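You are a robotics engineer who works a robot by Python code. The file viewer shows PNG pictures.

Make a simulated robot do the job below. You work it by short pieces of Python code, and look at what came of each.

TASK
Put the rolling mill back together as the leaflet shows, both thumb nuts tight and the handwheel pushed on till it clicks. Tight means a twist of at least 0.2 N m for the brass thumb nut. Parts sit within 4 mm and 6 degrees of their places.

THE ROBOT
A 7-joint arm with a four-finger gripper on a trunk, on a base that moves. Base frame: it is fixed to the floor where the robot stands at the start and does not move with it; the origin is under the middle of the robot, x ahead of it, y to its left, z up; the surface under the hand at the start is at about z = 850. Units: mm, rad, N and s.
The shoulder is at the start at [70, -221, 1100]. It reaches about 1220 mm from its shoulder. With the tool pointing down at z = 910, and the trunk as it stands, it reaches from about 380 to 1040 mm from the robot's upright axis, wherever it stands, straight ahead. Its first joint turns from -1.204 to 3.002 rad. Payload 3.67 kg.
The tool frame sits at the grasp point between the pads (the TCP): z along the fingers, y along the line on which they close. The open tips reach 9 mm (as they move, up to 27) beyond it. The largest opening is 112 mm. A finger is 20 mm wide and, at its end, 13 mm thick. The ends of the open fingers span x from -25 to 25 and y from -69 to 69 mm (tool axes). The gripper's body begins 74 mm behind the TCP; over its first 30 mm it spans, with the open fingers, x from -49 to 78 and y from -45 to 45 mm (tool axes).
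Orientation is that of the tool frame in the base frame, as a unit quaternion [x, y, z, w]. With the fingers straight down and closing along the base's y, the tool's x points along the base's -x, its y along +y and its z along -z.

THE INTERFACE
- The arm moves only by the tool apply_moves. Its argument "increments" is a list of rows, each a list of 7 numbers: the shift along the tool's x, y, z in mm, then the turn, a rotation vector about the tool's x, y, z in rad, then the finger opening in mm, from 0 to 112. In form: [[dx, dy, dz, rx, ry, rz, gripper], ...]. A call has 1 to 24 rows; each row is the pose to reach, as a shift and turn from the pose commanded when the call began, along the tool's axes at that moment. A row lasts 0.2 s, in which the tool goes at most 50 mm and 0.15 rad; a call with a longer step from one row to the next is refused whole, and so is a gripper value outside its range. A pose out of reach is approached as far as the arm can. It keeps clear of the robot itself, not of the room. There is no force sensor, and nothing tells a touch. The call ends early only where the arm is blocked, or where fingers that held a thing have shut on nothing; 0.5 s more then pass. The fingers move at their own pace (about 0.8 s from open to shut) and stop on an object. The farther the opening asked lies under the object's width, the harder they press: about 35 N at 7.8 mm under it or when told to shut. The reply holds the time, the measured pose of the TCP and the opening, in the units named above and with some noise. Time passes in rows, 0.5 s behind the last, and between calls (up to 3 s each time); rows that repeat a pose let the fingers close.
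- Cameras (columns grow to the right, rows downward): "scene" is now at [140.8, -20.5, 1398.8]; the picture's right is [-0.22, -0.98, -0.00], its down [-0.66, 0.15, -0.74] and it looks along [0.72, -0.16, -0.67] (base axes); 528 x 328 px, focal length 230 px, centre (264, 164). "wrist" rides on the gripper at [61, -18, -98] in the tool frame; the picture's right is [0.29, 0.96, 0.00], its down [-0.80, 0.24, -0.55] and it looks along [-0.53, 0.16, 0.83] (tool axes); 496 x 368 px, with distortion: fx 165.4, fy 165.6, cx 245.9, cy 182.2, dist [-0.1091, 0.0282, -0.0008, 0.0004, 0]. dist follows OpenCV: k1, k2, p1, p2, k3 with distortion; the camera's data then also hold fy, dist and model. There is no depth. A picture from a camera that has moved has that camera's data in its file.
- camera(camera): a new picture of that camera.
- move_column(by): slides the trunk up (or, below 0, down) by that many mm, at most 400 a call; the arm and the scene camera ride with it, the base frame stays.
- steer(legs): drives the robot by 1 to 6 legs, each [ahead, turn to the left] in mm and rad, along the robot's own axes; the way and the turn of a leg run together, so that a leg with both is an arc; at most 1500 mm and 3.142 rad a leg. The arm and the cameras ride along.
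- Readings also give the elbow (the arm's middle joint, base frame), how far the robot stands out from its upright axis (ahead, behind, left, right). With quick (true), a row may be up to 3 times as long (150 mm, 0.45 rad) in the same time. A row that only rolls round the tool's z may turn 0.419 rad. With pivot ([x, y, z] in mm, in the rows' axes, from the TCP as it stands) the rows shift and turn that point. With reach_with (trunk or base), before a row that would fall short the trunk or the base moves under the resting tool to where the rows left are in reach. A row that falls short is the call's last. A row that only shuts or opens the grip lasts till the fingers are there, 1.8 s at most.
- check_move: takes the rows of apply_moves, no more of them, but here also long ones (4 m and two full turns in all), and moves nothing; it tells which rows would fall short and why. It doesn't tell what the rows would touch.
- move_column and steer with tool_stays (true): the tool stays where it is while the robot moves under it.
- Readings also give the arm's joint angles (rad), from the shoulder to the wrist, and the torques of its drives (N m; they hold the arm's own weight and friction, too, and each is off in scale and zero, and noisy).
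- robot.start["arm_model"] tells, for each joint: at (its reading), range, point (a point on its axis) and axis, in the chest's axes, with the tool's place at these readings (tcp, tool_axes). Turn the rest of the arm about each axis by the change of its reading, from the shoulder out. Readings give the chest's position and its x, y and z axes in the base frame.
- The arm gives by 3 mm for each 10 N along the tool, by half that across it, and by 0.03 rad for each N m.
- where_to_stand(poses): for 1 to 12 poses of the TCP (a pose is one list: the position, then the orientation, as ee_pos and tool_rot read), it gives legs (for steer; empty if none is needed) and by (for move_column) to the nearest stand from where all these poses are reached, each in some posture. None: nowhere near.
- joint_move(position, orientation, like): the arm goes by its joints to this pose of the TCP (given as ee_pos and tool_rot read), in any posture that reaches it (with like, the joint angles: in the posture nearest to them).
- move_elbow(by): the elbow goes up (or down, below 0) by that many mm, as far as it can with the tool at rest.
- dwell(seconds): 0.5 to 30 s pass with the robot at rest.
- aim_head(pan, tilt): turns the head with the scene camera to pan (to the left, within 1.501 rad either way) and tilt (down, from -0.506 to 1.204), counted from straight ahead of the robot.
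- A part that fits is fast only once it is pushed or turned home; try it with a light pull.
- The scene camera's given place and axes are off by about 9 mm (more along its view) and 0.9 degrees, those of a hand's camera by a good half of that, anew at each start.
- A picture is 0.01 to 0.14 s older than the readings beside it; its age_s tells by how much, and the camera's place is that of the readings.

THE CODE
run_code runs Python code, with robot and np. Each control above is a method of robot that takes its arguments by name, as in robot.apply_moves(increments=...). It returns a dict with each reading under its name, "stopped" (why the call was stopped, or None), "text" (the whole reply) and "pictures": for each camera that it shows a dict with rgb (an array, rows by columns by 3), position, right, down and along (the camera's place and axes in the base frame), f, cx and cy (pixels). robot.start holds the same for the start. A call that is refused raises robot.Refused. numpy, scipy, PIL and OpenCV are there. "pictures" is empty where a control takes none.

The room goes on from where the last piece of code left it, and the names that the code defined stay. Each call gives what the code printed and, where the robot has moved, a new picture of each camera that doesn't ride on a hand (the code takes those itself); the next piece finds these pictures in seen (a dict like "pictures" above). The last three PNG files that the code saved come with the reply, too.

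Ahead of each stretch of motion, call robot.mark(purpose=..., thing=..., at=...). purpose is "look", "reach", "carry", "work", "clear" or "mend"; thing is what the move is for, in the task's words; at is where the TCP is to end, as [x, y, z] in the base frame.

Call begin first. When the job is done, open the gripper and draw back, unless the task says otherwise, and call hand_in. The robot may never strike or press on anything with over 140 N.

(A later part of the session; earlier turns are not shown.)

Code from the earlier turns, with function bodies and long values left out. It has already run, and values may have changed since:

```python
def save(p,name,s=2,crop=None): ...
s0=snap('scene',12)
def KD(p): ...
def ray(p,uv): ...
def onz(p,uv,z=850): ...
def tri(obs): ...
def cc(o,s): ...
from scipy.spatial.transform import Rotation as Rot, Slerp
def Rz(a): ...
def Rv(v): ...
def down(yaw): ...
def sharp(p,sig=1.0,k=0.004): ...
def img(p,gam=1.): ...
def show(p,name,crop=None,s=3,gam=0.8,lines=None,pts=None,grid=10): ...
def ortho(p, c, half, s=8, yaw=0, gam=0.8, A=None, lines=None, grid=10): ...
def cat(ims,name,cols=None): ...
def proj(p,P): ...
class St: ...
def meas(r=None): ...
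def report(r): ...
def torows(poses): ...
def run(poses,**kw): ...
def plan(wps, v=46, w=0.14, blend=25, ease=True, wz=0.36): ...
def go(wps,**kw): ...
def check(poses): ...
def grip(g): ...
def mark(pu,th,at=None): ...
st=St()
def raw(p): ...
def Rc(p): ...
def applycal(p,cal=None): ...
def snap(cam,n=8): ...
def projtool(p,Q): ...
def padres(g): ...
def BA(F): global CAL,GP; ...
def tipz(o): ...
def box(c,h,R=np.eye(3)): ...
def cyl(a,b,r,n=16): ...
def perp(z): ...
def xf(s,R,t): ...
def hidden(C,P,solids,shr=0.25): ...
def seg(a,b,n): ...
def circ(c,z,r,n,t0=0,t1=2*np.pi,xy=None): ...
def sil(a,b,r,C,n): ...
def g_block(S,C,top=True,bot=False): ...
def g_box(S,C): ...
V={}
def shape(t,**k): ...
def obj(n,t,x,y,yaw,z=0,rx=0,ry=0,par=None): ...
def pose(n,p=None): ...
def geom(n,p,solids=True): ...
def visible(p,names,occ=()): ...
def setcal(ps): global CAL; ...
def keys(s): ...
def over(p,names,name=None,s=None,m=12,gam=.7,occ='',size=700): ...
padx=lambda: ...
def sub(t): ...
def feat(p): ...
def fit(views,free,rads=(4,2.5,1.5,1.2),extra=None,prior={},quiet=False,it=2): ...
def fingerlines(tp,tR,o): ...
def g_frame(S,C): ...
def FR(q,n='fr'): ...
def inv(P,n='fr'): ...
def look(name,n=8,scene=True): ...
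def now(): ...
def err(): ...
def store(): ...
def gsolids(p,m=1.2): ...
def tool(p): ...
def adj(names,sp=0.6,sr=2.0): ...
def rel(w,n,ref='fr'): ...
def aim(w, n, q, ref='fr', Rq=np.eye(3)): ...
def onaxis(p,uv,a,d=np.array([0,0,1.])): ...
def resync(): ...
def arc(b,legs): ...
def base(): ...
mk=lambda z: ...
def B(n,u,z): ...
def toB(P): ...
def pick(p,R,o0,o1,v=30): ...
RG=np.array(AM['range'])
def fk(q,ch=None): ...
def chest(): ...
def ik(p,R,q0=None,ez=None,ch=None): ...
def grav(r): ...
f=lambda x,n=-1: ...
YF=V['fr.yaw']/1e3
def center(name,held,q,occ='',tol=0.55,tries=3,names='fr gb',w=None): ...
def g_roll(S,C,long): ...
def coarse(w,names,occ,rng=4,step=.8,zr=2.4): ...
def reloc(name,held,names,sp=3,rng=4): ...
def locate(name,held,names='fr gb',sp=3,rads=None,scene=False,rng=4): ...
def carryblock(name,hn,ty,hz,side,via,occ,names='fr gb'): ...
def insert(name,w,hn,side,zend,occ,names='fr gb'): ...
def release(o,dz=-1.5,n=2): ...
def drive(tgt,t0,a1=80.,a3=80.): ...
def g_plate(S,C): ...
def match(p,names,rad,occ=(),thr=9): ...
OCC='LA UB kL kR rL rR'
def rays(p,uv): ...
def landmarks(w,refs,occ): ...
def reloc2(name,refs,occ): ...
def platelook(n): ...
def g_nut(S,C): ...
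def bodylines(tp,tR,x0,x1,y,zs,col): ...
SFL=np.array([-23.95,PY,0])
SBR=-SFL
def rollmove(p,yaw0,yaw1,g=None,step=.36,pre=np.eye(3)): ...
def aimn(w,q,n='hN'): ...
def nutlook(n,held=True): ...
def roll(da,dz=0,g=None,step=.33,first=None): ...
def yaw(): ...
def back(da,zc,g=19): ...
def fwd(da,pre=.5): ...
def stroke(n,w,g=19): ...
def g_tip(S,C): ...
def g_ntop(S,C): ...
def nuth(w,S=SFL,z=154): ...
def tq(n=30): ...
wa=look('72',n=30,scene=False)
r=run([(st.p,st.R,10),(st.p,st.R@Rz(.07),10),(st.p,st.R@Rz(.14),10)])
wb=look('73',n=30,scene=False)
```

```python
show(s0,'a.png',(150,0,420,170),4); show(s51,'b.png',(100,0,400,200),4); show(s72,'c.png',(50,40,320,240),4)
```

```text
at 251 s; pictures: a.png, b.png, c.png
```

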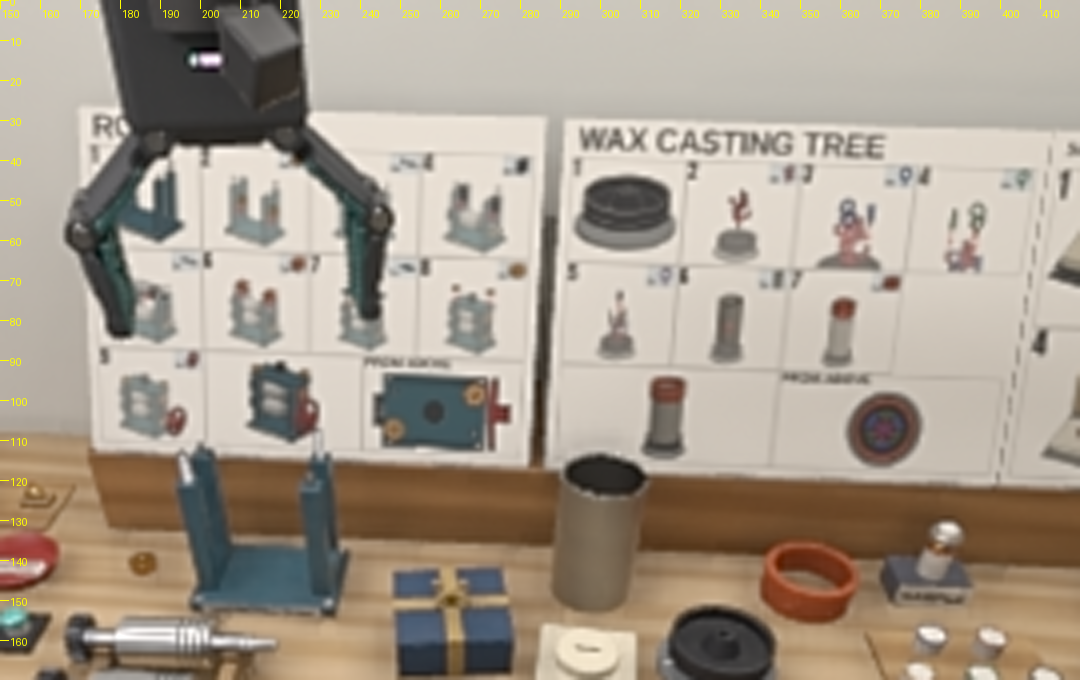

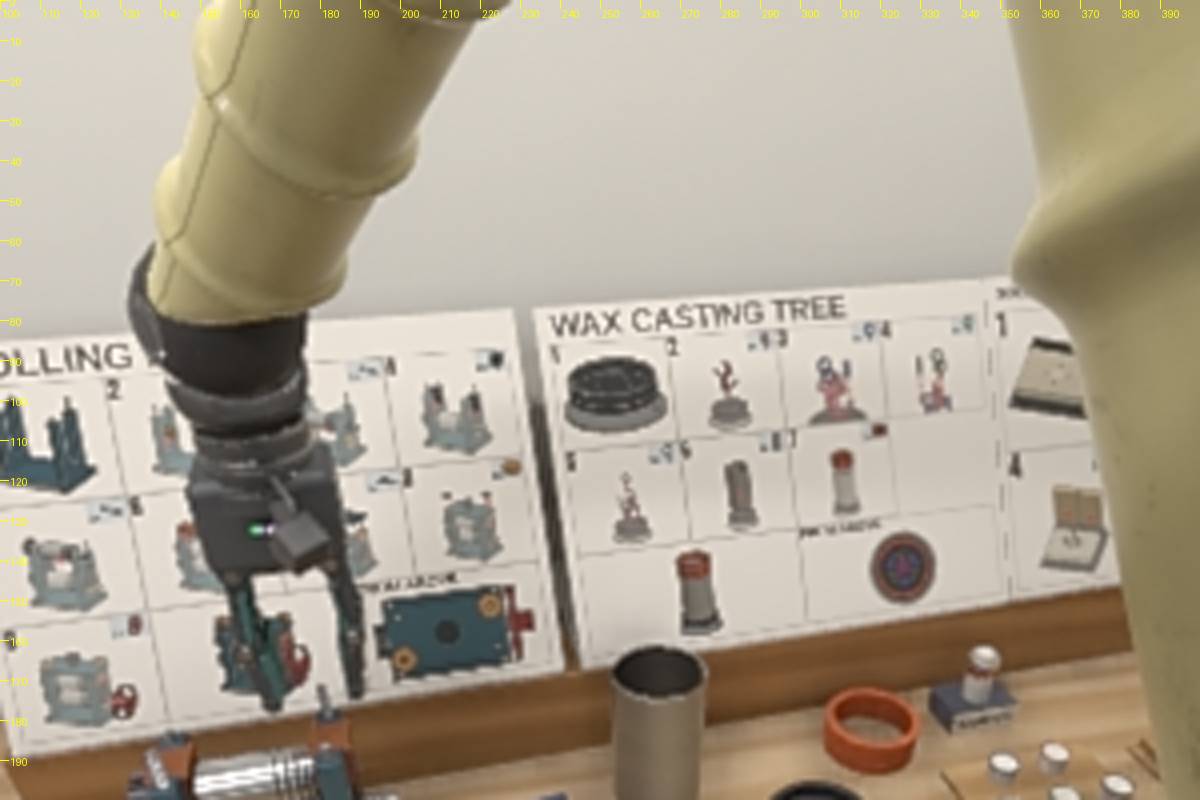

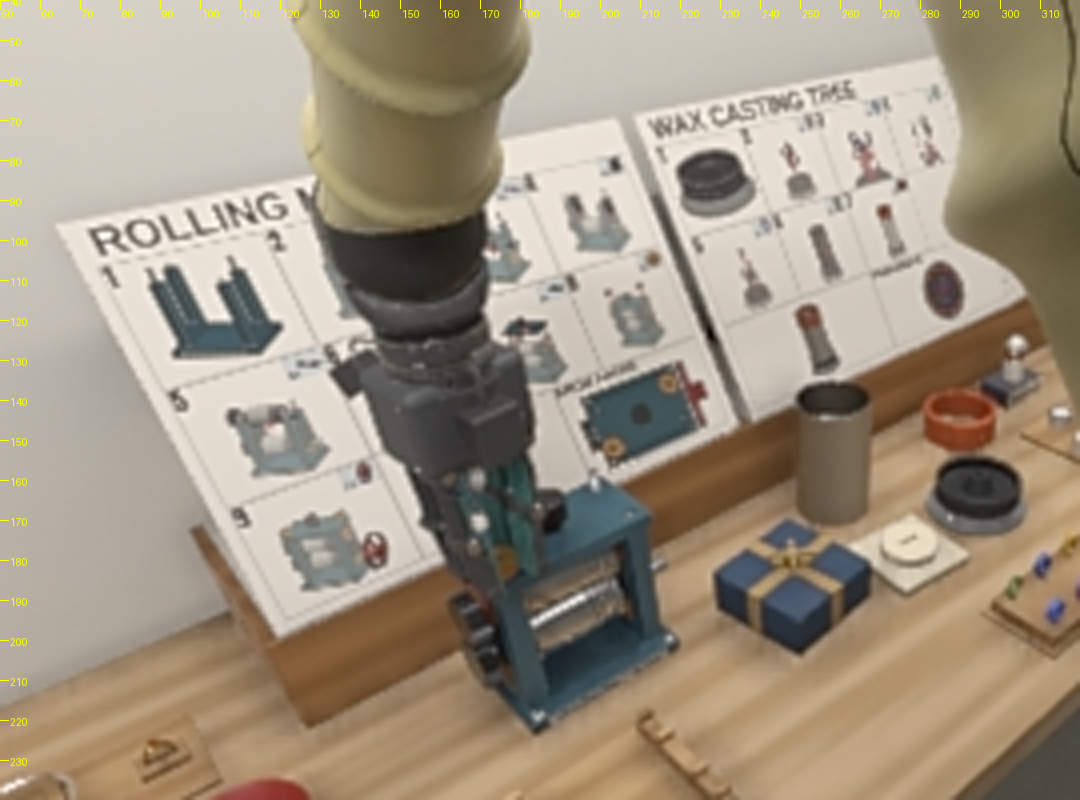

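```python
a=cc((150,0),4); b=cc((100,0),4); c=cc((50,40),4)
for nm,obs in dict(TL=[(s0,a(79,107)),(s72,c(55,225))],TR=[(s0,a(546,117)),(s51,b(513,309)),(s72,c(615,118))],BL=[(s0,a(92,450)),(s72,c(278,637))],BR=[(s0,a(529,465)),(s51,b(565,670)),(s72,c(738,426))],FL=[(s0,a(110,528)),(s72,c(308,727))],flask=[(s0,a(605,476)),(s51,b(659,672)),(s72,c(834,399))],bow=[(s0,a(450,599)),(s72,c(793,562))],stud=[(s0,a(319,432)),(s51,b(321,688)),(s72,c(594,474))]).items():
    X,e=tri(obs); print(nm,X.round(),inv(X).round(),np.round(e,1))
```

```text
TL [1142.  107. 1203.] [235. 179. 353.] [0.8 0.8]
TR [1029. -298. 1203.] [ 232. -241.  353.] [0.4 0.5 0.1]
BL [993. 150. 944.] [ 80. 181.  94.] [0.7 0.7]
BR [ 884. -258.  941.] [  83. -241.   91.] [0.4 0.4 0.1]
FL [1001.  156.  849.] [ 86. 189.  -1.] [0.9 0.9]
flask [ 800. -302.  975.] [  13. -305.  125.] [0.3 0.6 0.3]
bow [ 754. -154.  898.] [ -71. -174.   48.] [0.1 0.1]
stud [ 878.  -62. 1002.] [ 25. -53. 152.] [0.8 1.3 0.6]
at 251 s; pictures: none, as the robot has not moved
```

```python
N2=np.array([V['n2.x'],V['n2.y'],V['T.z']]); print(N2)
print(onz(w72,(153.7,172),863), onz(s72,(168,276.5),863))
for uv in [(145,295),(165,305),(169,318),(123,312),(140,308)]: print(uv,onz(s72,uv,870)-N2,onz(s72,uv,910)-N2)
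im=ortho(s72,N2,160,s=3); 
from PIL import Image
(im if hasattr(im,'save') else Image.fromarray(im)).save('a.png')
print(Rot.from_matrix(st.R@down(YF).T).as_rotvec())
```

```text
[745.09 216.04 849.96]
[745.38 215.18 863.  ] [746.71 216.45 863.  ]
(145, 295) [ 8.28 57.68 20.04] [-17.68  63.99  60.04]
(165, 305) [-47.15  49.69  20.04] [-69.02  56.59  60.04]
(169, 318) [-74.44  62.94  20.04] [-94.29  68.86  60.04]
(123, 312) [ 18.85 103.71  20.04] [ -7.88 106.63  60.04]
(140, 308) [-5.48 80.67 20.04] [-30.41  85.29  60.04]
[-0.   -0.   -3.14]
at 251 s; pictures: a.png
```

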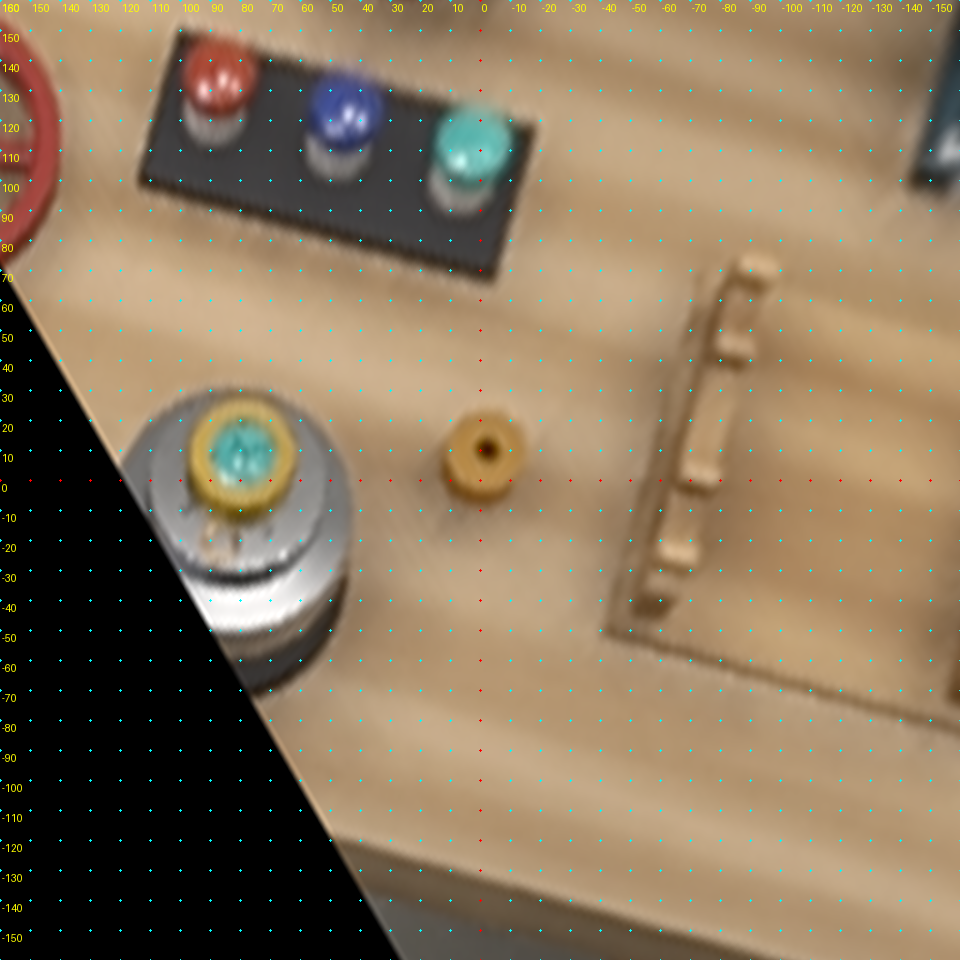

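```python
y0=YF-3.14; yN=-0.95
mark('clear','brass thumb nut',st.p+[0,0,30])
run([(st.p,st.R,33)]+[(st.p+[0,0,k],down(y0+a),33) for k,a in [(4,.03),(14,.15),(28,.29)]])
mark('reach','brass thumb nut',N2+[0,0,30.7])
pl=plan([(FR([-90,108,198]),down(y0+1.05),38),(N2+[0,0,115],down(yN-.3),38),(N2+[0,0,55],down(yN),38)])
print(len(pl)); check(pl); run(pl)
w=look('74'); fit([(w,'n2')],'n2:x,y'); over(w,'n2','a.png'); show(w,'b.png',None,2)
```

```text
t 252.1 pos [ 859.2   53.8 1049. ] err [0.11 0.91 0.94] rerr(mrad) [-1.95 -4.02 -3.31] open 32.1 stopped None
   q [ 2.72 -0.15  0.23  1.83  0.05 -0.87  2.76] tau [40.99  7.33  0.66 -5.05 -0.06  0.36  0.35]
18
18 rows: every row is in reach
t 256.1 pos [745.3 218.1 905.8] err [0.21 2.06 0.84] rerr(mrad) [ 0.91  1.78 -5.92] open 37.7 stopped None
   q [ 2.55  0.05  0.65  2.23 -0.74 -0.58  1.56] tau [38.71  4.88  6.68 -2.06 -0.02  0.45  0.35]
look 74 tool [743.36 217.46 905.12] err [-1.73  1.42  0.15] rerr [ 0.22  3.49 -4.55]
n 72 med 0.172
n2.x 744.19(0.11)  n2.y 215.49(0.11)
at 256 s; pictures: scene, a.png, b.png
```

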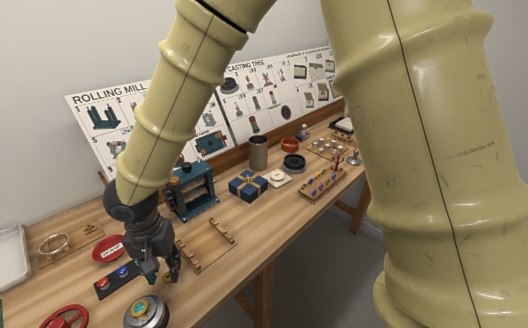

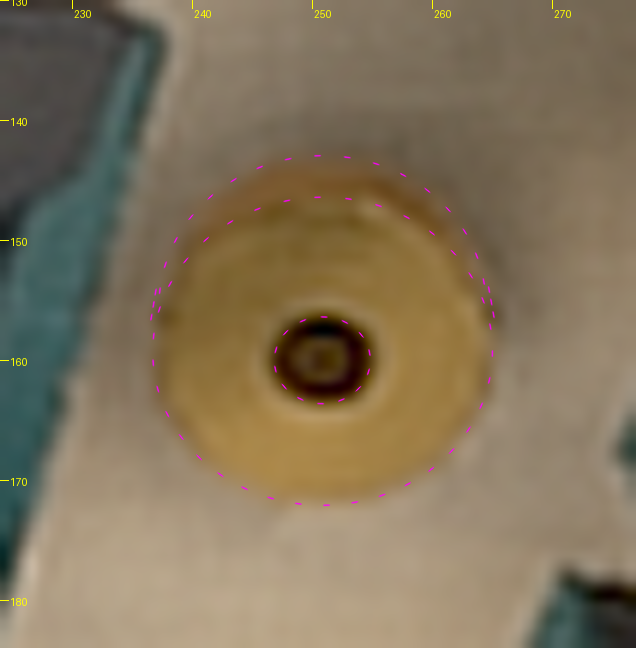

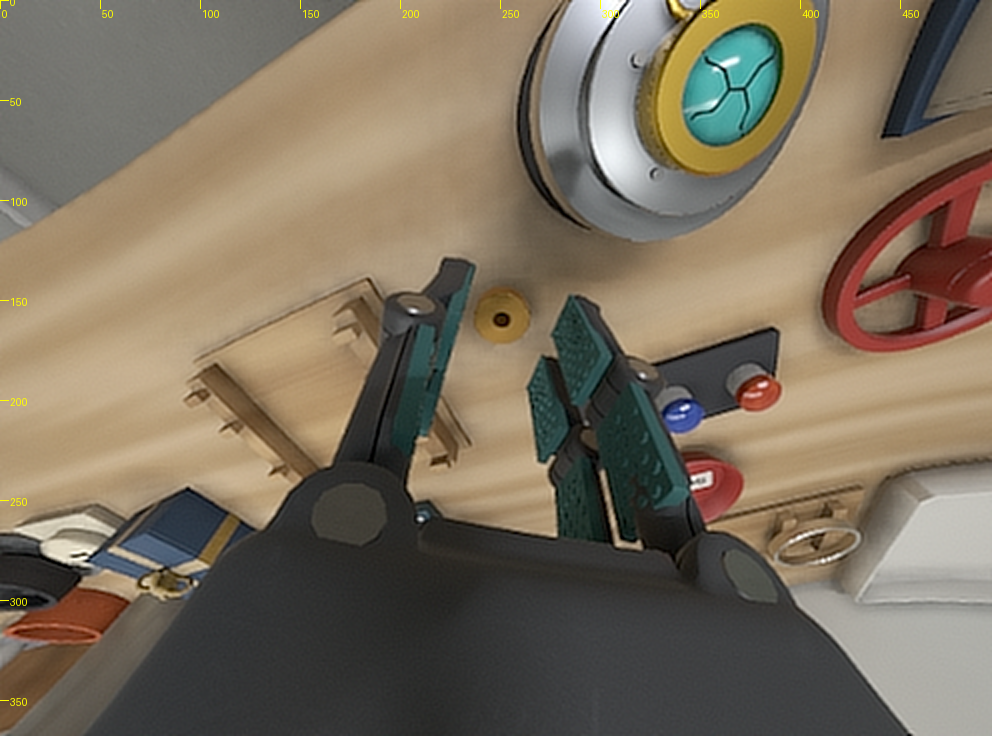

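```python
p=w74['cp']+np.array([V['n2.x'],V['n2.y'],V['T.z']+30.7])-tool(w74)[0]; p[1]+=.4; print(p)
mark('reach','brass thumb nut',p)
pick(p,down(yN),38,15)
w=look('75',scene=False); fit([(w,'hN')],'hN:x,y,z'); over(w,'hN','a.png'); print([V['hN.'+k] for k in ['x','y','z','rx','ry']])
```

```text
[745.92 214.47 880.51]
t 257.4 pos [746.  216.4 880.9] err [0.08 1.93 0.39] rerr(mrad) [0.05 4.47 0.33] open 23.4 stopped None
   q [ 2.52  0.01  0.62  2.24 -0.76 -0.52  1.57] tau [39.39  5.6   7.41 -1.46  0.    0.23  0.28]
look 75 tool [743.86 216.59 881.46] err [-2.06  2.12  0.95] rerr [2.95 2.39 2.74]
n 43 med 0.182
hN.x -0.16(0.50)  hN.y 0.01(0.26)  hN.z -29.14(0.94)
[np.float64(-0.16459246039014336), np.float64(0.005796082795650568), np.float64(-29.140169326533492), 0.0, 0.0]
at 257 s; pictures: scene, a.png
```

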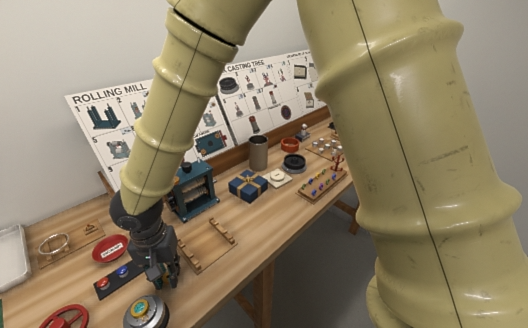

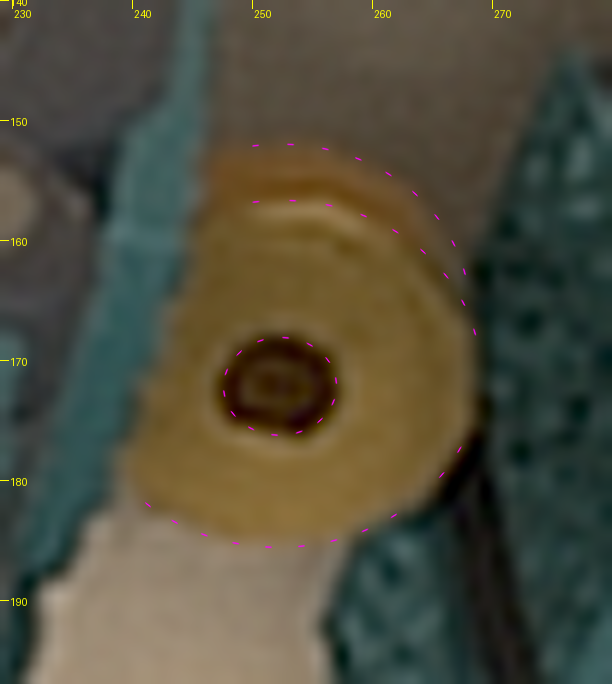

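```python
V['hN.z']=-31; fit([(w75,'hN')],'hN:x,y'); print(RG[6])
yS=YF+3.05
tg=FR(SBR+[0,0,200]); mark('carry','brass thumb nut',FR(SBR+[0,0,178]))
pl=plan([(st.p+[4,-8,85],down(yN+.45),15),(FR([-125,105,200]),down(yN+1.55),15),(FR([-50,0,228]),down(yN+2.7),15),(FR(SBR+[-5,3,216]),down(yS-.2),15),(tg,down(yS),15)])
print(len(pl)); check(pl[:24]); print(np.array([inv(p[0]) for p in pl]).round())
```

```text
n 42 med 0.193
hN.x 0.80(0.10)  hN.y 0.47(0.13)
[-3.  3.]
29
24 rows: would fall short: row 24 (row 24: the arm would meet the robot's body; short by 1.0 mm and 0.367 rad; another posture of the arm reaches the last pose; with reach_with the robot looks for a place from which the rows are in reach)
[[-175.  178.   35.]
 [-173.  177.   56.]
 [-172.  175.   83.]
 [-169.  172.  107.]
 [-165.  166.  123.]
 [-160.  157.  134.]
 [-154.  149.  145.]
 [-148.  140.  155.]
 [-143.  132.  166.]
 [-137.  124.  177.]
 [-132.  115.  187.]
 [-126.  106.  197.]
 [-118.   95.  203.]
 [-109.   82.  206.]
 [-100.   70.  209.]
 [ -91.   57.  213.]
 [ -82.   44.  216.]
 [ -73.   32.  220.]
 [ -64.   19.  223.]
 [ -55.    7.  226.]
 [ -44.   -4.  227.]
 [ -33.  -12.  225.]
 [ -22.  -20.  223.]
 [ -10.  -29.  221.]
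 [   1.  -37.  219.]
 [  13.  -45.  217.]
 [  20.  -50.  211.]
 [  23.  -52.  202.]
 [  24.  -53.  200.]]
at 257 s; pictures: scene
```

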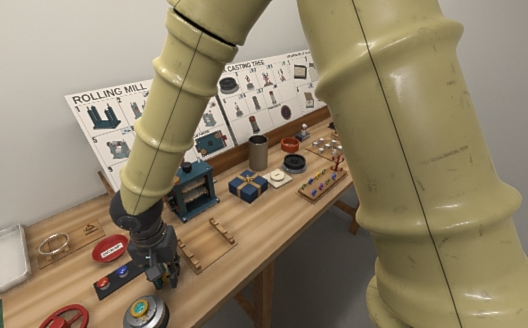

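```python
print(st.r['elbow'],st.r['joint angles'])
def mk(yS,fr_=(.12,.42,.72,.95)):
    d=yS-yN
    return plan([(st.p+[4,-8,85],down(yN+d*fr_[0]),15),(FR([-125,105,200]),down(yN+d*fr_[1]),15),(FR([-50,0,228]),down(yN+d*fr_[2]),15),(FR(SBR+[-5,3,216]),down(yN+d*fr_[3]),15),(tg,down(yS),15)])
for y in (1.0,1.6,2.0):
    pl=mk(y); print(y,len(pl)); check(pl[:24])
pl=mk(yS); check(pl[1::2]+[pl[-1]])
for y in (1.0,1.6,2.0):
    pl=mk(y); check(pl[1::2]+[pl[-1]]+[(tg,down(a),15) for a in np.linspace(y,yS,6)[1:]])
print(ik(tg,down(yS),q0=[2.6,0,.3,1.8,-.3,-.8,-2.8]))
```

```text
[519.3, 83.0, 1508.7] [2.525, 0.01, 0.625, 2.236, -0.764, -0.52, 1.566]
1.0 17
17 rows: every row is in reach
1.6 21
21 rows: every row is in reach
2.0 24
24 rows: every row is in reach
15 rows: would fall short: row 12, 13 (row 12: the arm would meet the robot's body; short by 2.0 mm and 0.384 rad; another posture of the arm reaches the last pose; with reach_with the robot looks for a place from which the rows are in reach)
14 rows: would fall short: row 13 (row 13: the arm would meet the robot's body; short by 0.0 mm and 0.157 rad; another posture of the arm reaches the last pose; with reach_with the robot looks for a place from which the rows are in reach)
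16 rows: would fall short: row 14, 15 (row 14: the arm would meet the robot's body; short by 0.0 mm and 0.262 rad; another posture of the arm reaches the last pose; with reach_with the robot looks for a place from which the rows are in reach)
18 rows: would fall short: row 15, 16 (row 15: the arm would meet the robot's body; short by 0.0 mm and 0.279 rad; another posture of the arm reaches the last pose; with reach_with the robot looks for a place from which the rows are in reach)
(array([ 2.56,  0.12,  0.32,  1.66, -0.32, -0.97, -2.99]), np.float64(0.0), array([ 472.5 ,   36.89, 1513.24]))
at 257 s; pictures: scene
```

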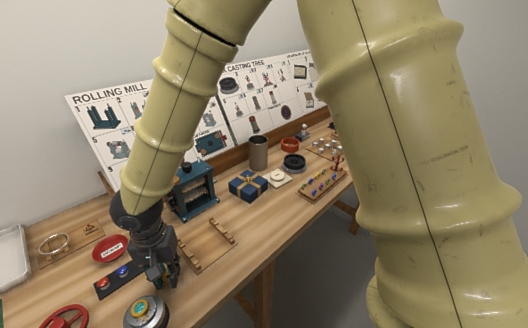

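```python
cp,cR=chest()
for dz in (0,80,120,160,200):
    q,e,el=ik(tg,down(2.35),q0=[2.6,-.1,.2,1.7,0,-.8,-2.5],ch=(cp+[0,0,dz],cR)); print(dz,q,e,el)
print(ik(FR(SFL+[0,0,175]),down(2.35),q0=[2.6,-.1,.2,1.7,0,-.8,-2.5]))
for dz in (40,80,120):
    check([(tg-[0,0,dz],down(a),15) for a in np.linspace(0,yS,20)])
```

```text
0 [ 2.59 -0.01  0.19  1.66 -0.12 -0.94 -2.72] 0.0 [ 497.02   91.95 1524.22]
80 [ 2.5  -0.02  0.18  1.7  -0.13 -0.81 -2.71] 0.0 [ 530.11   76.06 1575.69]
120 [ 2.45 -0.02  0.17  1.71 -0.13 -0.75 -2.71] 0.0 [ 547.89   67.87 1598.18]
160 [ 2.4  -0.03  0.16  1.72 -0.14 -0.69 -2.71] 0.0 [ 566.03   59.72 1618.44]
200 [ 2.34 -0.04  0.16  1.72 -0.14 -0.63 -2.7 ] 0.0 [ 584.21   51.75 1636.47]
(array([ 2.67, -0.09,  0.29,  1.84, -0.06, -0.83, -2.61]), np.float64(0.0), array([ 494.43,  154.08, 1544.72]))
20 rows: would fall short: row 16, 17, 18 (row 16: the arm would meet the robot's body; short by 0.0 mm and 0.384 rad; another posture of the arm reaches the last pose; with reach_with the robot looks for a place from which the rows are in reach)
20 rows: would fall short: row 16, 17, 18 (row 16: the arm would meet the robot's body; short by 0.0 mm and 0.367 rad; another posture of the arm reaches the last pose; with reach_with the robot looks for a place from which the rows are in reach)
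20 rows: would fall short: row 16, 17, 18 (row 16: the arm would meet the robot's body; short by 0.0 mm and 0.349 rad; another posture of the arm reaches the last pose; with reach_with the robot looks for a place from which the rows are in reach)
at 257 s; pictures: scene
```

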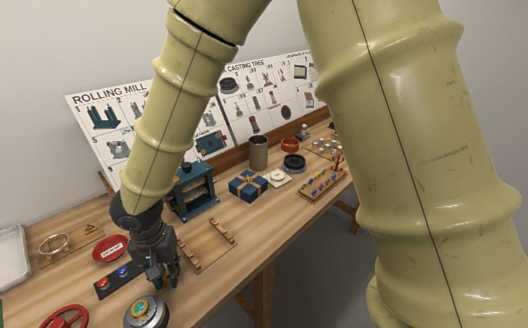

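```python
P1=FR(SFL+[0,0,200])
print('SFL'); check([(P1,down(yN),15)]+[(P1,down(a),15) for a in np.linspace(-.6,yS,12)])
print('SBR'); check([(tg,down(yN),15)]+[(tg,down(a),15) for a in np.linspace(-.6,yS,12)]); print(np.linspace(-.6,yS,12))
print('SBR fine'); check([(tg,down(yN),15)]+[(tg,down(a),15) for a in np.linspace(1.,3.2,23)])
print('here'); check([(st.p,down(a),15) for a in np.linspace(1.,3.2,23)])
print('SBR low'); check([(tg-[0,0,130],down(yN),15)]+[(tg-[0,0,130],down(a),15) for a in np.linspace(1.,3.2,23)])
print(st.r['joints allow a turn about the tool\'s z of'])
```

```text
SFL
13 rows: would fall short: row 12, 13 (row 12: the arm would meet the robot's body; short by 0.0 mm and 0.297 rad; another posture of the arm reaches the last pose; with reach_with the robot looks for a place from which the rows are in reach)
SBR
13 rows: would fall short: row 12 (row 12: the arm would meet the robot's body; short by 0.0 mm and 0.105 rad; another posture of the arm reaches the last pose; with reach_with the robot looks for a place from which the rows are in reach)
[-0.6  -0.29  0.02  0.32  0.63  0.94  1.25  1.55  1.86  2.17  2.48  2.78]
SBR fine
24 rows: would fall short: row 14, 15, 16, 17 (row 14: the arm would meet the robot's body; short by 0.0 mm and 0.401 rad; another posture of the arm reaches the last pose; with reach_with the robot looks for a place from which the rows are in reach)
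here
23 rows: would fall short: row 13, 14, 15, 16, 17, 18, 19, 20, 21, 22 (row 13: the arm would meet the robot's body; short by 0.0 mm and 1.012 rad; another posture of the arm reaches the last pose; with reach_with the robot looks for a place from which the rows are in reach)
SBR low
24 rows: would fall short: row 14, 15, 16 (row 14: the arm would meet the robot's body; short by 0.0 mm and 0.332 rad; another posture of the arm reaches the last pose; with reach_with the robot looks for a place from which the rows are in reach)
[1.745, -5.061]
at 257 s; pictures: scene
```

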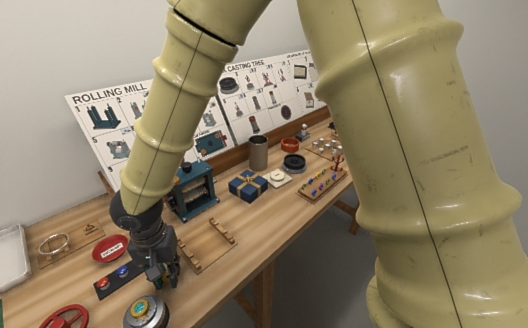

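```python
yS=YF+2.9
pl=mk(yS); print(len(pl))
mark('carry','brass thumb nut',FR(SBR+[0,0,178]))
run(pl)
print(st.r['elbow'],st.r["joints allow a turn about the tool's z of"])
w=locate('76','hN '+OCC,'fr TP gb',scene=True); fit([(w,'hN','fr')],'hN:x,y',rads=(2,1.2))
print(rel(w,'hN'),SBR); over(w,'fr TP hN','a.png',size=1000,occ='hN '+OCC); show(w,'b.png',None,2)
```

```text
28
t 262.7 pos [ 856.2  -37.3 1070.5] err [-1.81  0.99  1.15] rerr(mrad) [-3.57 -2.7  -0.31] open 23.4 stopped None
   q [ 2.14  0.62  1.17  1.72 -1.13 -1.47 -1.84] tau [52.84 -8.   18.77 -1.42 -0.17  0.44  0.23]
t 263.8 pos [ 876.6  -60.1 1050.3] err [-0.54  1.08  0.34] rerr(mrad) [-3.37  2.94 -1.48] open 23.4 stopped None
   q [ 2.07  0.61  1.21  1.66 -1.18 -1.49 -2.28] tau [54.98 -7.5  18.32 -0.52 -0.14  0.58  0.16]
[416.6, -190.4, 1301.3] [6.283, -0.698]
look 76 tool [ 874.79  -59.88 1050.97] err [-2.34  1.3   1.01] rerr [-2.02  4.75 -2.31]
n 233 med 0.242
aw76.0 2.72(0.17)  aw76.1 -0.01(0.17)  aw76.2 -0.12(0.16)  aw76.3 -2.28(1.18)  aw76.4 2.14(1.13)  aw76.5 2.03(0.84)
rel [ 22.92 -51.85 169.89] [   6.94    9.63 2899.69]
n 43 med 0.338
hN.x 1.03(0.10)  hN.y 0.18(0.13)
(array([ 22.77, -51.52, 169.89]), array([   6.94,    9.63, 2899.69])) [ 23.95 -52.75  -0.  ]
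at 264 s; pictures: scene, a.png, b.png
```

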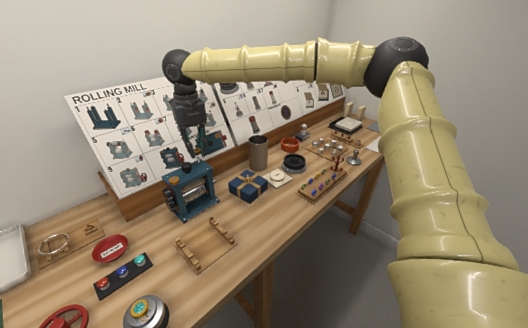

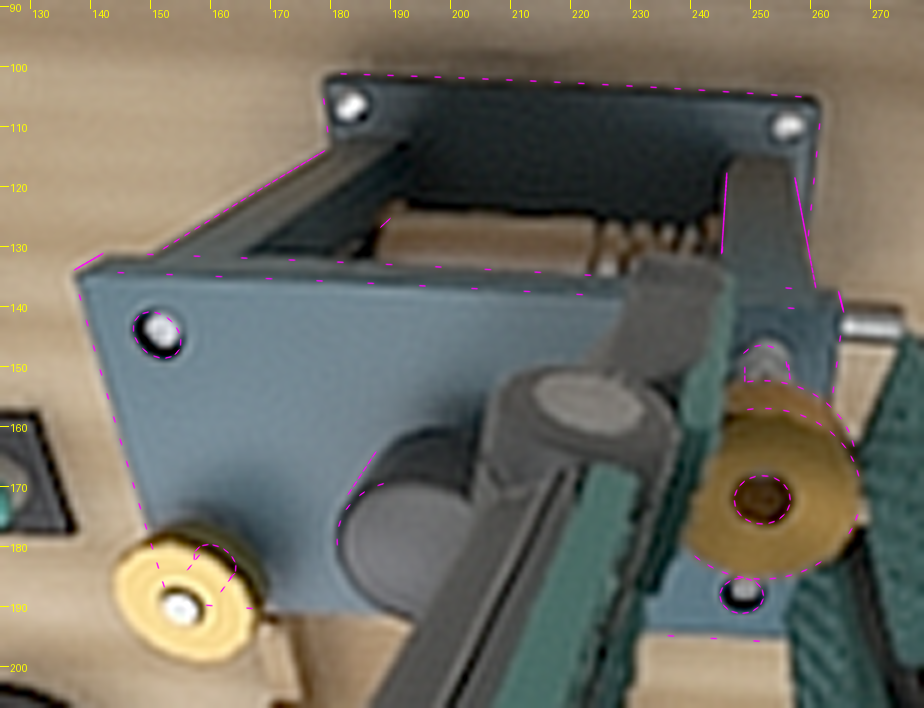

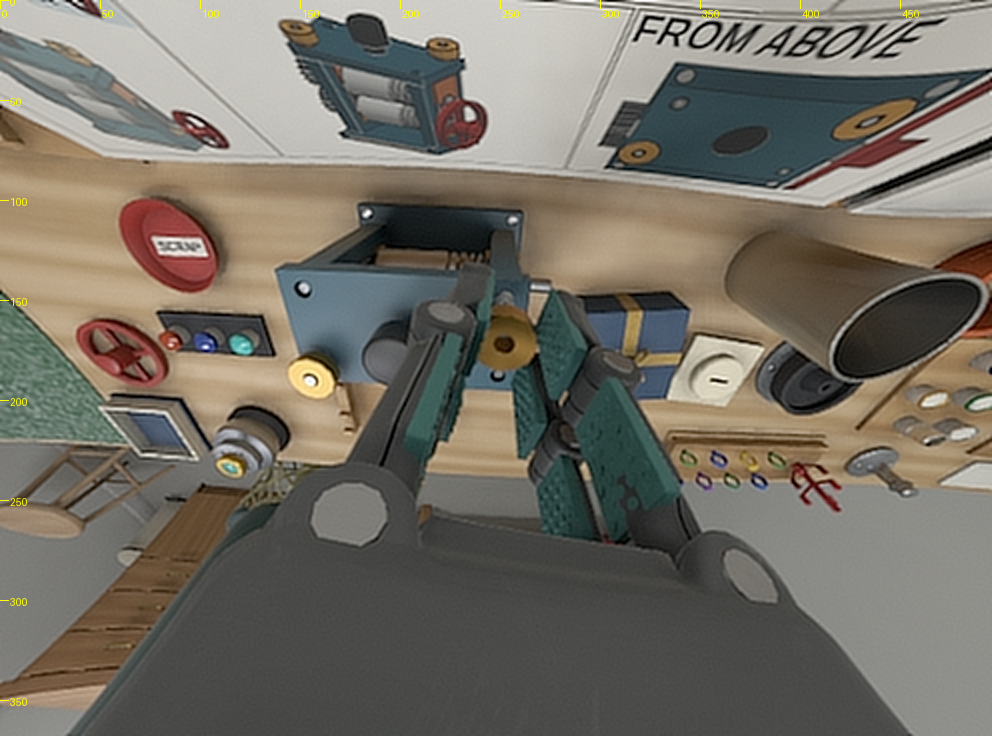

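```python
print(st.r['chest axes'])
r=robot.move_elbow(by=200); st.r=r; report(r); print(r['elbow'],r["joints allow a turn about the tool's z of"],r['chest axes'])
w=locate('77','hN '+OCC,'fr TP gb',scene=False); fit([(w,'hN','fr')],'hN:x,y',rads=(2,1.2))
print(rel(w,'hN'),SBR); over(w,'fr TP hN','a.png',size=1000,occ='hN '+OCC)
```

```text
[[0.8227, -0.5685, -0.0003], [0.5685, 0.8227, 0.0006], [-0.0001, -0.0007, 1.0]]
t 265.9 pos [ 875.4  -58.7 1050.2] err [-1.74  2.48  0.24] rerr(mrad) [-3.37  2.94 -3.42] open 23.4 stopped None
   q [ 2.53  0.2   0.41  1.66 -0.47 -1.01 -2.73] tau [49.56 -2.55  7.34 -5.25 -0.11  0.46  0.32]
Traceback (most recent call last):
  File "code103", line 2, in <module>
    r=robot.move_elbow(by=200); st.r=r; report(r); print(r['elbow'],r["joints allow a turn about the tool's z of"],r['chest axes'])
                                                                    ~^^^^^^^^^^^^^^^^^^^^^^^^^^^^^^^^^^^^^^^^^^^^^
KeyError: "joints allow a turn about the tool's z of"
at 266 s; pictures: scene
```

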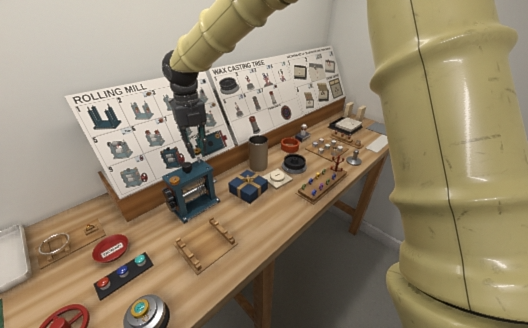

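```python
print(st.r['elbow'])
w=locate('77','hN '+OCC,'fr TP gb',scene=False); fit([(w,'hN','fr')],'hN:x,y',rads=(2,1.2))
print(rel(w,'hN'),SBR,V['TP.x'],V['TP.y'],V['TP.yaw']); over(w,'fr TP hN','a.png',size=1000,occ='hN '+OCC)
show(w,'b.png',(230,130,280,195),14,pts=None,lines=None)
print(proj(w,np.array([FR(SBR+[0,0,z]) for z in (139,145,154)])), proj(w,pose('hN',w)[0][None]))
```

```text
[456.7, 2.2, 1500.4]
look 77 tool [ 875.86  -60.57 1051.16] err [-1.27  0.61  1.2 ] rerr [-3.34  3.31 -4.53]
n 222 med 0.228
aw77.0 1.99(0.17)  aw77.1 1.62(0.18)  aw77.2 -0.13(0.16)  aw77.3 -2.19(1.22)  aw77.4 2.55(1.15)  aw77.5 1.57(0.84)
rel [ 22.88 -50.54 170.08] [   4.87   10.71 2897.01]
n 42 med 0.331
hN.x 1.02(0.10)  hN.y 0.14(0.14)
(array([ 22.9 , -50.5 , 170.08]), array([   4.87,   10.71, 2897.01])) [ 23.95 -52.75  -0.  ] -0.5839250090067197 0.7908269734463486 -4.67576316471324
[[253.66 149.7 ]
 [253.81 152.07]
 [254.05 155.93]] [[251.86 164.77]]
at 266 s; pictures: a.png, b.png
```

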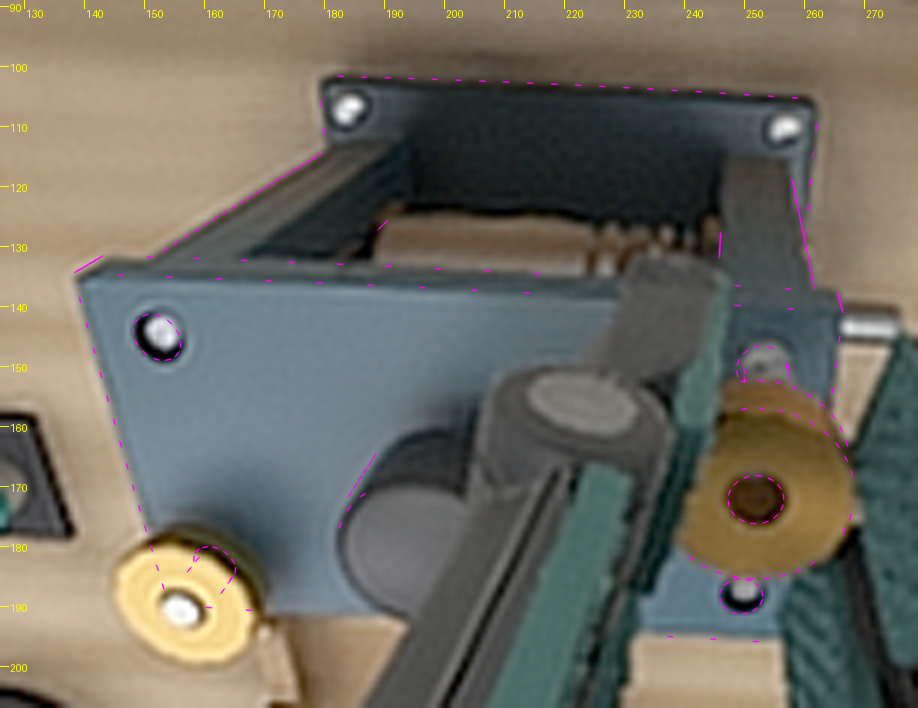

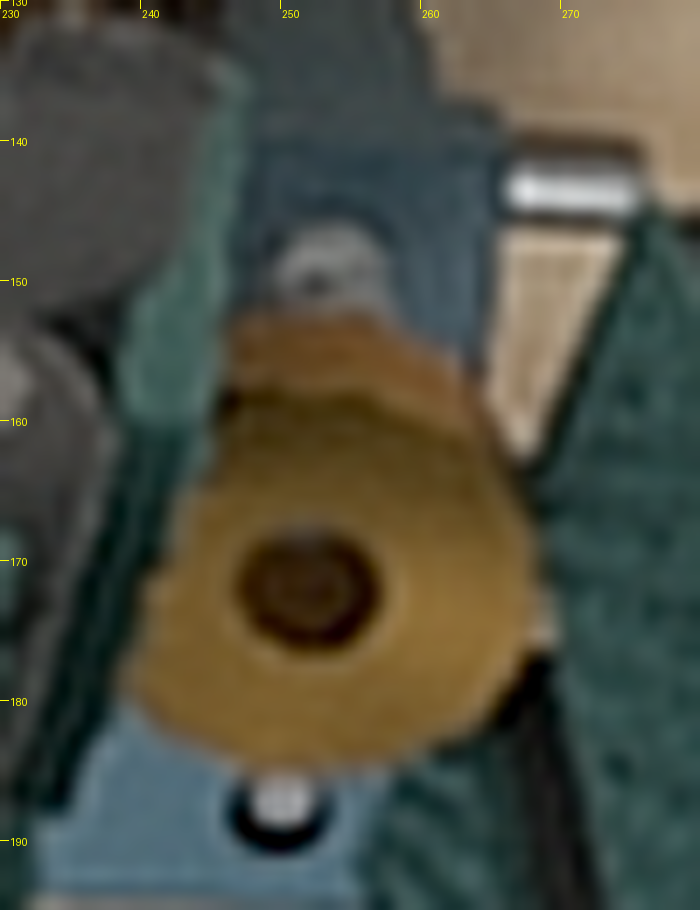

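```python
V['hN.z']=-30; fit([(w77,'hN','fr')],'hN:x,y',rads=(2,1.2))
p=aimn(w77,SBR+[0,0,157]); yS=YF+3.1
go([(p,down(yS),15,10)])
w=locate('78','hN '+OCC,'fr TP gb',scene=False)
print(rel(w,'hN'),SBR); over(w,'fr TP hN','a.png',size=1000,occ='hN '+OCC)
```

```text
n 43 med 0.407
hN.x 0.52(0.10)  hN.y -0.07(0.13)
t 267.2 pos [ 876.4  -61.1 1037.3] err [-0.62  2.46  1.41] rerr(mrad) [-2.28 -1.67  2.57] open 23.4 stopped None
   q [ 2.46  0.3   0.54  1.67 -0.65 -1.05 -2.81] tau [51.34 -4.71 11.36 -5.14 -0.28  0.38  0.38]
look 78 tool [ 876.04  -62.35 1037.23] err [-0.98  1.21  1.34] rerr [-1.33 -1.11  3.59]
n 200 med 0.28
aw78.0 2.36(0.14)  aw78.1 1.63(0.15)  aw78.2 -0.75(0.15)  aw78.3 -3.28(1.22)  aw78.4 4.13(1.04)  aw78.5 1.14(0.95)
rel [ 24.48 -52.05 156.51] [   2.48    8.18 3104.72]
(array([ 24.48, -52.05, 156.51]), array([   2.48,    8.18, 3104.72])) [ 23.95 -52.75  -0.  ]
at 267 s; pictures: scene, a.png
```

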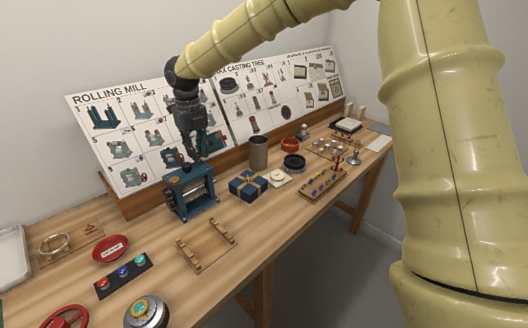

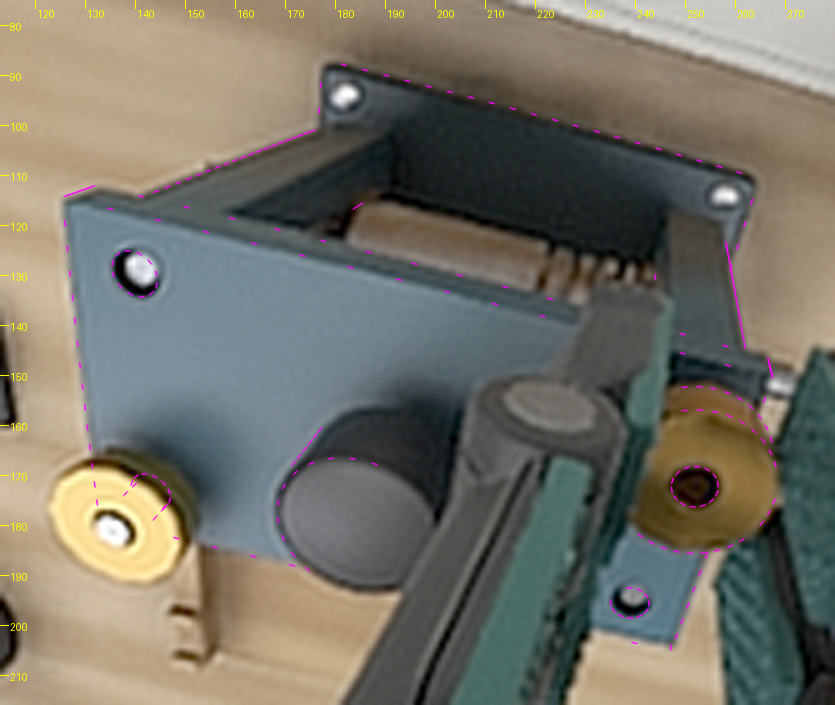

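```python
p=aimn(w78,SBR+[0,0,145.8]); p1=aimn(w78,SBR+[0,0,155.5])
run([(p1,st.R,15),(p1+(p-p1)*.3,st.R,15),(p1+(p-p1)*.65,st.R,15),(p,st.R,15)])
w=nutlook('79'); over(w,'fr TP hN','a.png',size=1000,occ='hN '+OCC)
```

```text
t 268.2 pos [ 876.7  -60.5 1028.2] err [0.38 3.6  3.02] rerr(mrad) [-2.59 -3.65 -1.38] open 23.4 stopped None
   q [ 2.45  0.3   0.53  1.68 -0.65 -1.03 -2.8 ] tau [49.22 -3.26  8.26 -4.11 -0.42 -0.38  0.27]
look 79 tool [ 876.    -61.29 1027.59] err [-0.32  2.81  2.41] rerr [-3.33 -4.81  1.06]
n 41 med 0.186
hN.x -0.08(0.09)  hN.y -0.09(0.11)
n 199 med 0.221
aw79.0 2.45(0.14)  aw79.1 0.11(0.13)  aw79.2 -0.25(0.14)  aw79.3 -2.14(1.21)  aw79.4 4.68(1.04)  aw79.5 2.71(0.92)
rel [ 24.75 -52.46 147.38] [  -2.6     8.07 3103.77]
tool in frame [ 25.22 -52.39 177.38] cmd [ 23.93 -55.77 175.21] dev [1.29 3.38 2.16] rot dev [-5.46 -0.13  3.78]
at 268 s; pictures: scene, a.png
```

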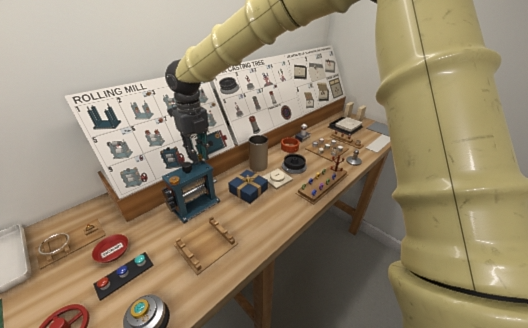

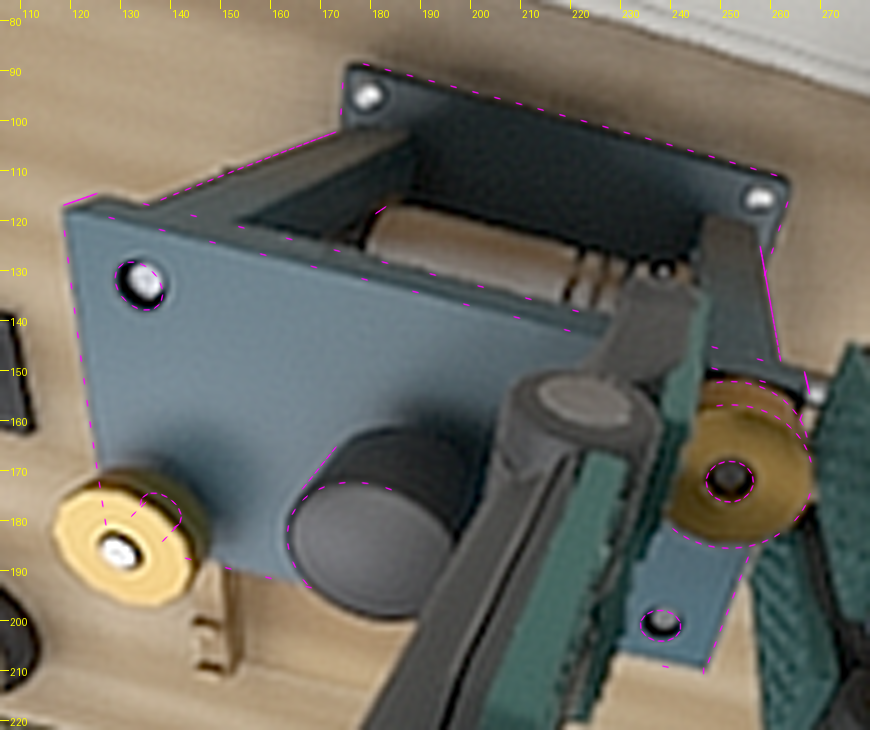

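```python
mark('work','brass thumb nut',FR(SBR+[0,0,171]))
fwd(6.1,pre=.5); w=nutlook('80'); print(st.r['elbow'],st.r["joints allow a turn about the tool's z of"])
print(nuth(w,SBR,158)); show(w,'b.png',(220,140,290,200),10)
```

```text
t 272.5 pos [ 878.1  -61.6 1026.1] err [1.78 2.5  2.15] rerr(mrad) [-0.25 -3.99 -3.39] open 23.4 stopped None
   q [ 2.58 -0.24 -0.04  1.68  0.28 -0.92  2.58] tau [45.91  4.93 -2.37 -3.98 -0.27  0.39  0.37]
look 80 tool [ 875.8   -61.73 1026.41] err [-0.53  2.37  2.46] rerr [ 0.25 -3.04  0.08]
n 44 med 0.226
hN.x 0.15(0.09)  hN.y 0.04(0.12)
n 174 med 0.192
aw80.0 2.61(0.12)  aw80.1 0.52(0.12)  aw80.2 -0.77(0.15)  aw80.3 -1.49(1.26)  aw80.4 3.51(1.05)  aw80.5 -1.45(1.16)
rel [ 24.65 -52.48 145.67] [   -0.33    -1.96 -3001.37]
tool in frame [ 25.19 -52.43 175.67] cmd [ 23.93 -55.77 173.99] dev [1.25 3.34 1.69] rot dev [-1.24  0.47 -1.37]
[558.6, 185.0, 1509.5] [0.0, -6.283]
(np.float64(23.48), np.float64(-53.1), np.float64(156.57))
at 272 s; pictures: scene, b.png
```

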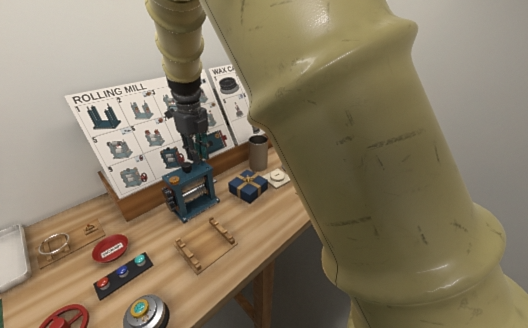

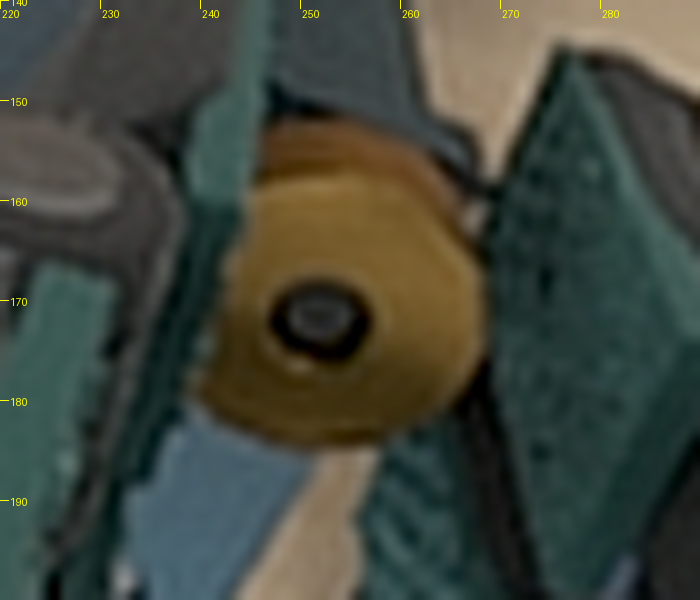

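```python
def stroke2(n,w,g=19,da=6.1,up=0.,pre=.5):
    z0=inv(tool(w)[0])[2]; back(da,z0-.7+up+V['T.z'],g); fwd(da,pre); w=nutlook(n); print('>>> sank',round(z0+up-inv(tool(w)[0])[2],2),nuth(w,SBR,155)); return w
w=stroke2('81',w80,up=.3)
w=stroke2('82',w81,up=.3)
show(w81,'a.png',(220,140,290,200),10);show(w,'b.png',(220,140,290,200),10)
```

```text
t 277.6 pos [ 878.2  -61.7 1026.3] err [1.88 2.4  1.07] rerr(mrad) [ 2.28  1.67 -1.38] open 23.0 stopped None
   q [ 2.14  0.58  1.05  1.67 -1.11 -1.37 -2.52] tau [54.07 -4.31 16.5  -2.17 -0.83 -0.01  0.26]
t 281.8 pos [ 875.8  -62.  1025.2] err [-0.52  2.1   1.19] rerr(mrad) [ 5.86 -2.37 -5.39] open 23.0 stopped None
   q [ 2.58 -0.22 -0.03  1.68  0.27 -0.92  2.6 ] tau [50.89  7.07 -4.24 -5.81 -0.82  0.32  0.36]
look 81 tool [ 877.21  -62.26 1023.79] err [ 0.89  1.84 -0.21] rerr [ 5.56 -2.38 -2.25]
n 42 med 0.238
hN.x 0.13(0.10)  hN.y 0.11(0.13)
n 173 med 0.211
aw81.0 1.00(0.13)  aw81.1 1.02(0.12)  aw81.2 0.43(0.15)  aw81.3 -2.32(1.29)  aw81.4 3.60(1.06)  aw81.5 -1.27(1.25)
rel [ 24.42 -52.44 144.27] [   -2.73     4.42 -3003.53]
tool in frame [ 25.   -52.51 174.26] cmd [ 23.93 -55.77 174.04] dev [1.07 3.26 0.22] rot dev [ 3.23  1.21 -3.53]
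>>> sank 1.71 (np.float64(23.74), np.float64(-53.04), np.float64(154.68))
t 286.8 pos [ 875.7  -61.9 1025.6] err [-0.62  2.2   1.77] rerr(mrad) [-0.31 -1.98  2.57] open 23.4 stopped None
   q [ 2.13  0.59  1.07  1.68 -1.12 -1.37 -2.51] tau [53.8  -5.01 16.85 -1.67 -0.4  -0.22  0.28]
t 291.0 pos [ 876.4  -61.6 1024.1] err [0.08 2.5  1.5 ] rerr(mrad) [ 1.87 -2.12  0.6 ] open 23.4 stopped None
   q [ 2.58 -0.21 -0.02  1.68  0.24 -0.91  2.61] tau [48.48  5.29 -3.03 -5.33 -0.52  0.47  0.37]
look 82 tool [ 876.89  -62.02 1023.84] err [0.57 2.08 1.24] rerr [ 1.17 -0.82  1.42]
n 44 med 0.522
hN.x 0.32(0.12)  hN.y 0.06(0.14)
n 174 med 0.185
aw82.0 1.48(0.13)  aw82.1 0.89(0.12)  aw82.2 -0.51(0.15)  aw82.3 -0.86(1.25)  aw82.4 3.81(1.05)  aw82.5 0.64(1.18)
rel [ 24.52 -52.39 143.37] [   -4.5     -0.41 -2997.94]
tool in frame [ 25.13 -52.37 173.37] cmd [ 23.93 -55.77 172.64] dev [1.2  3.41 0.73] rot dev [0.31 2.99 2.05]
>>> sank 1.2 (np.float64(23.58), np.float64(-52.97), np.float64(153.36))
at 291 s; pictures: scene, a.png, b.png
```

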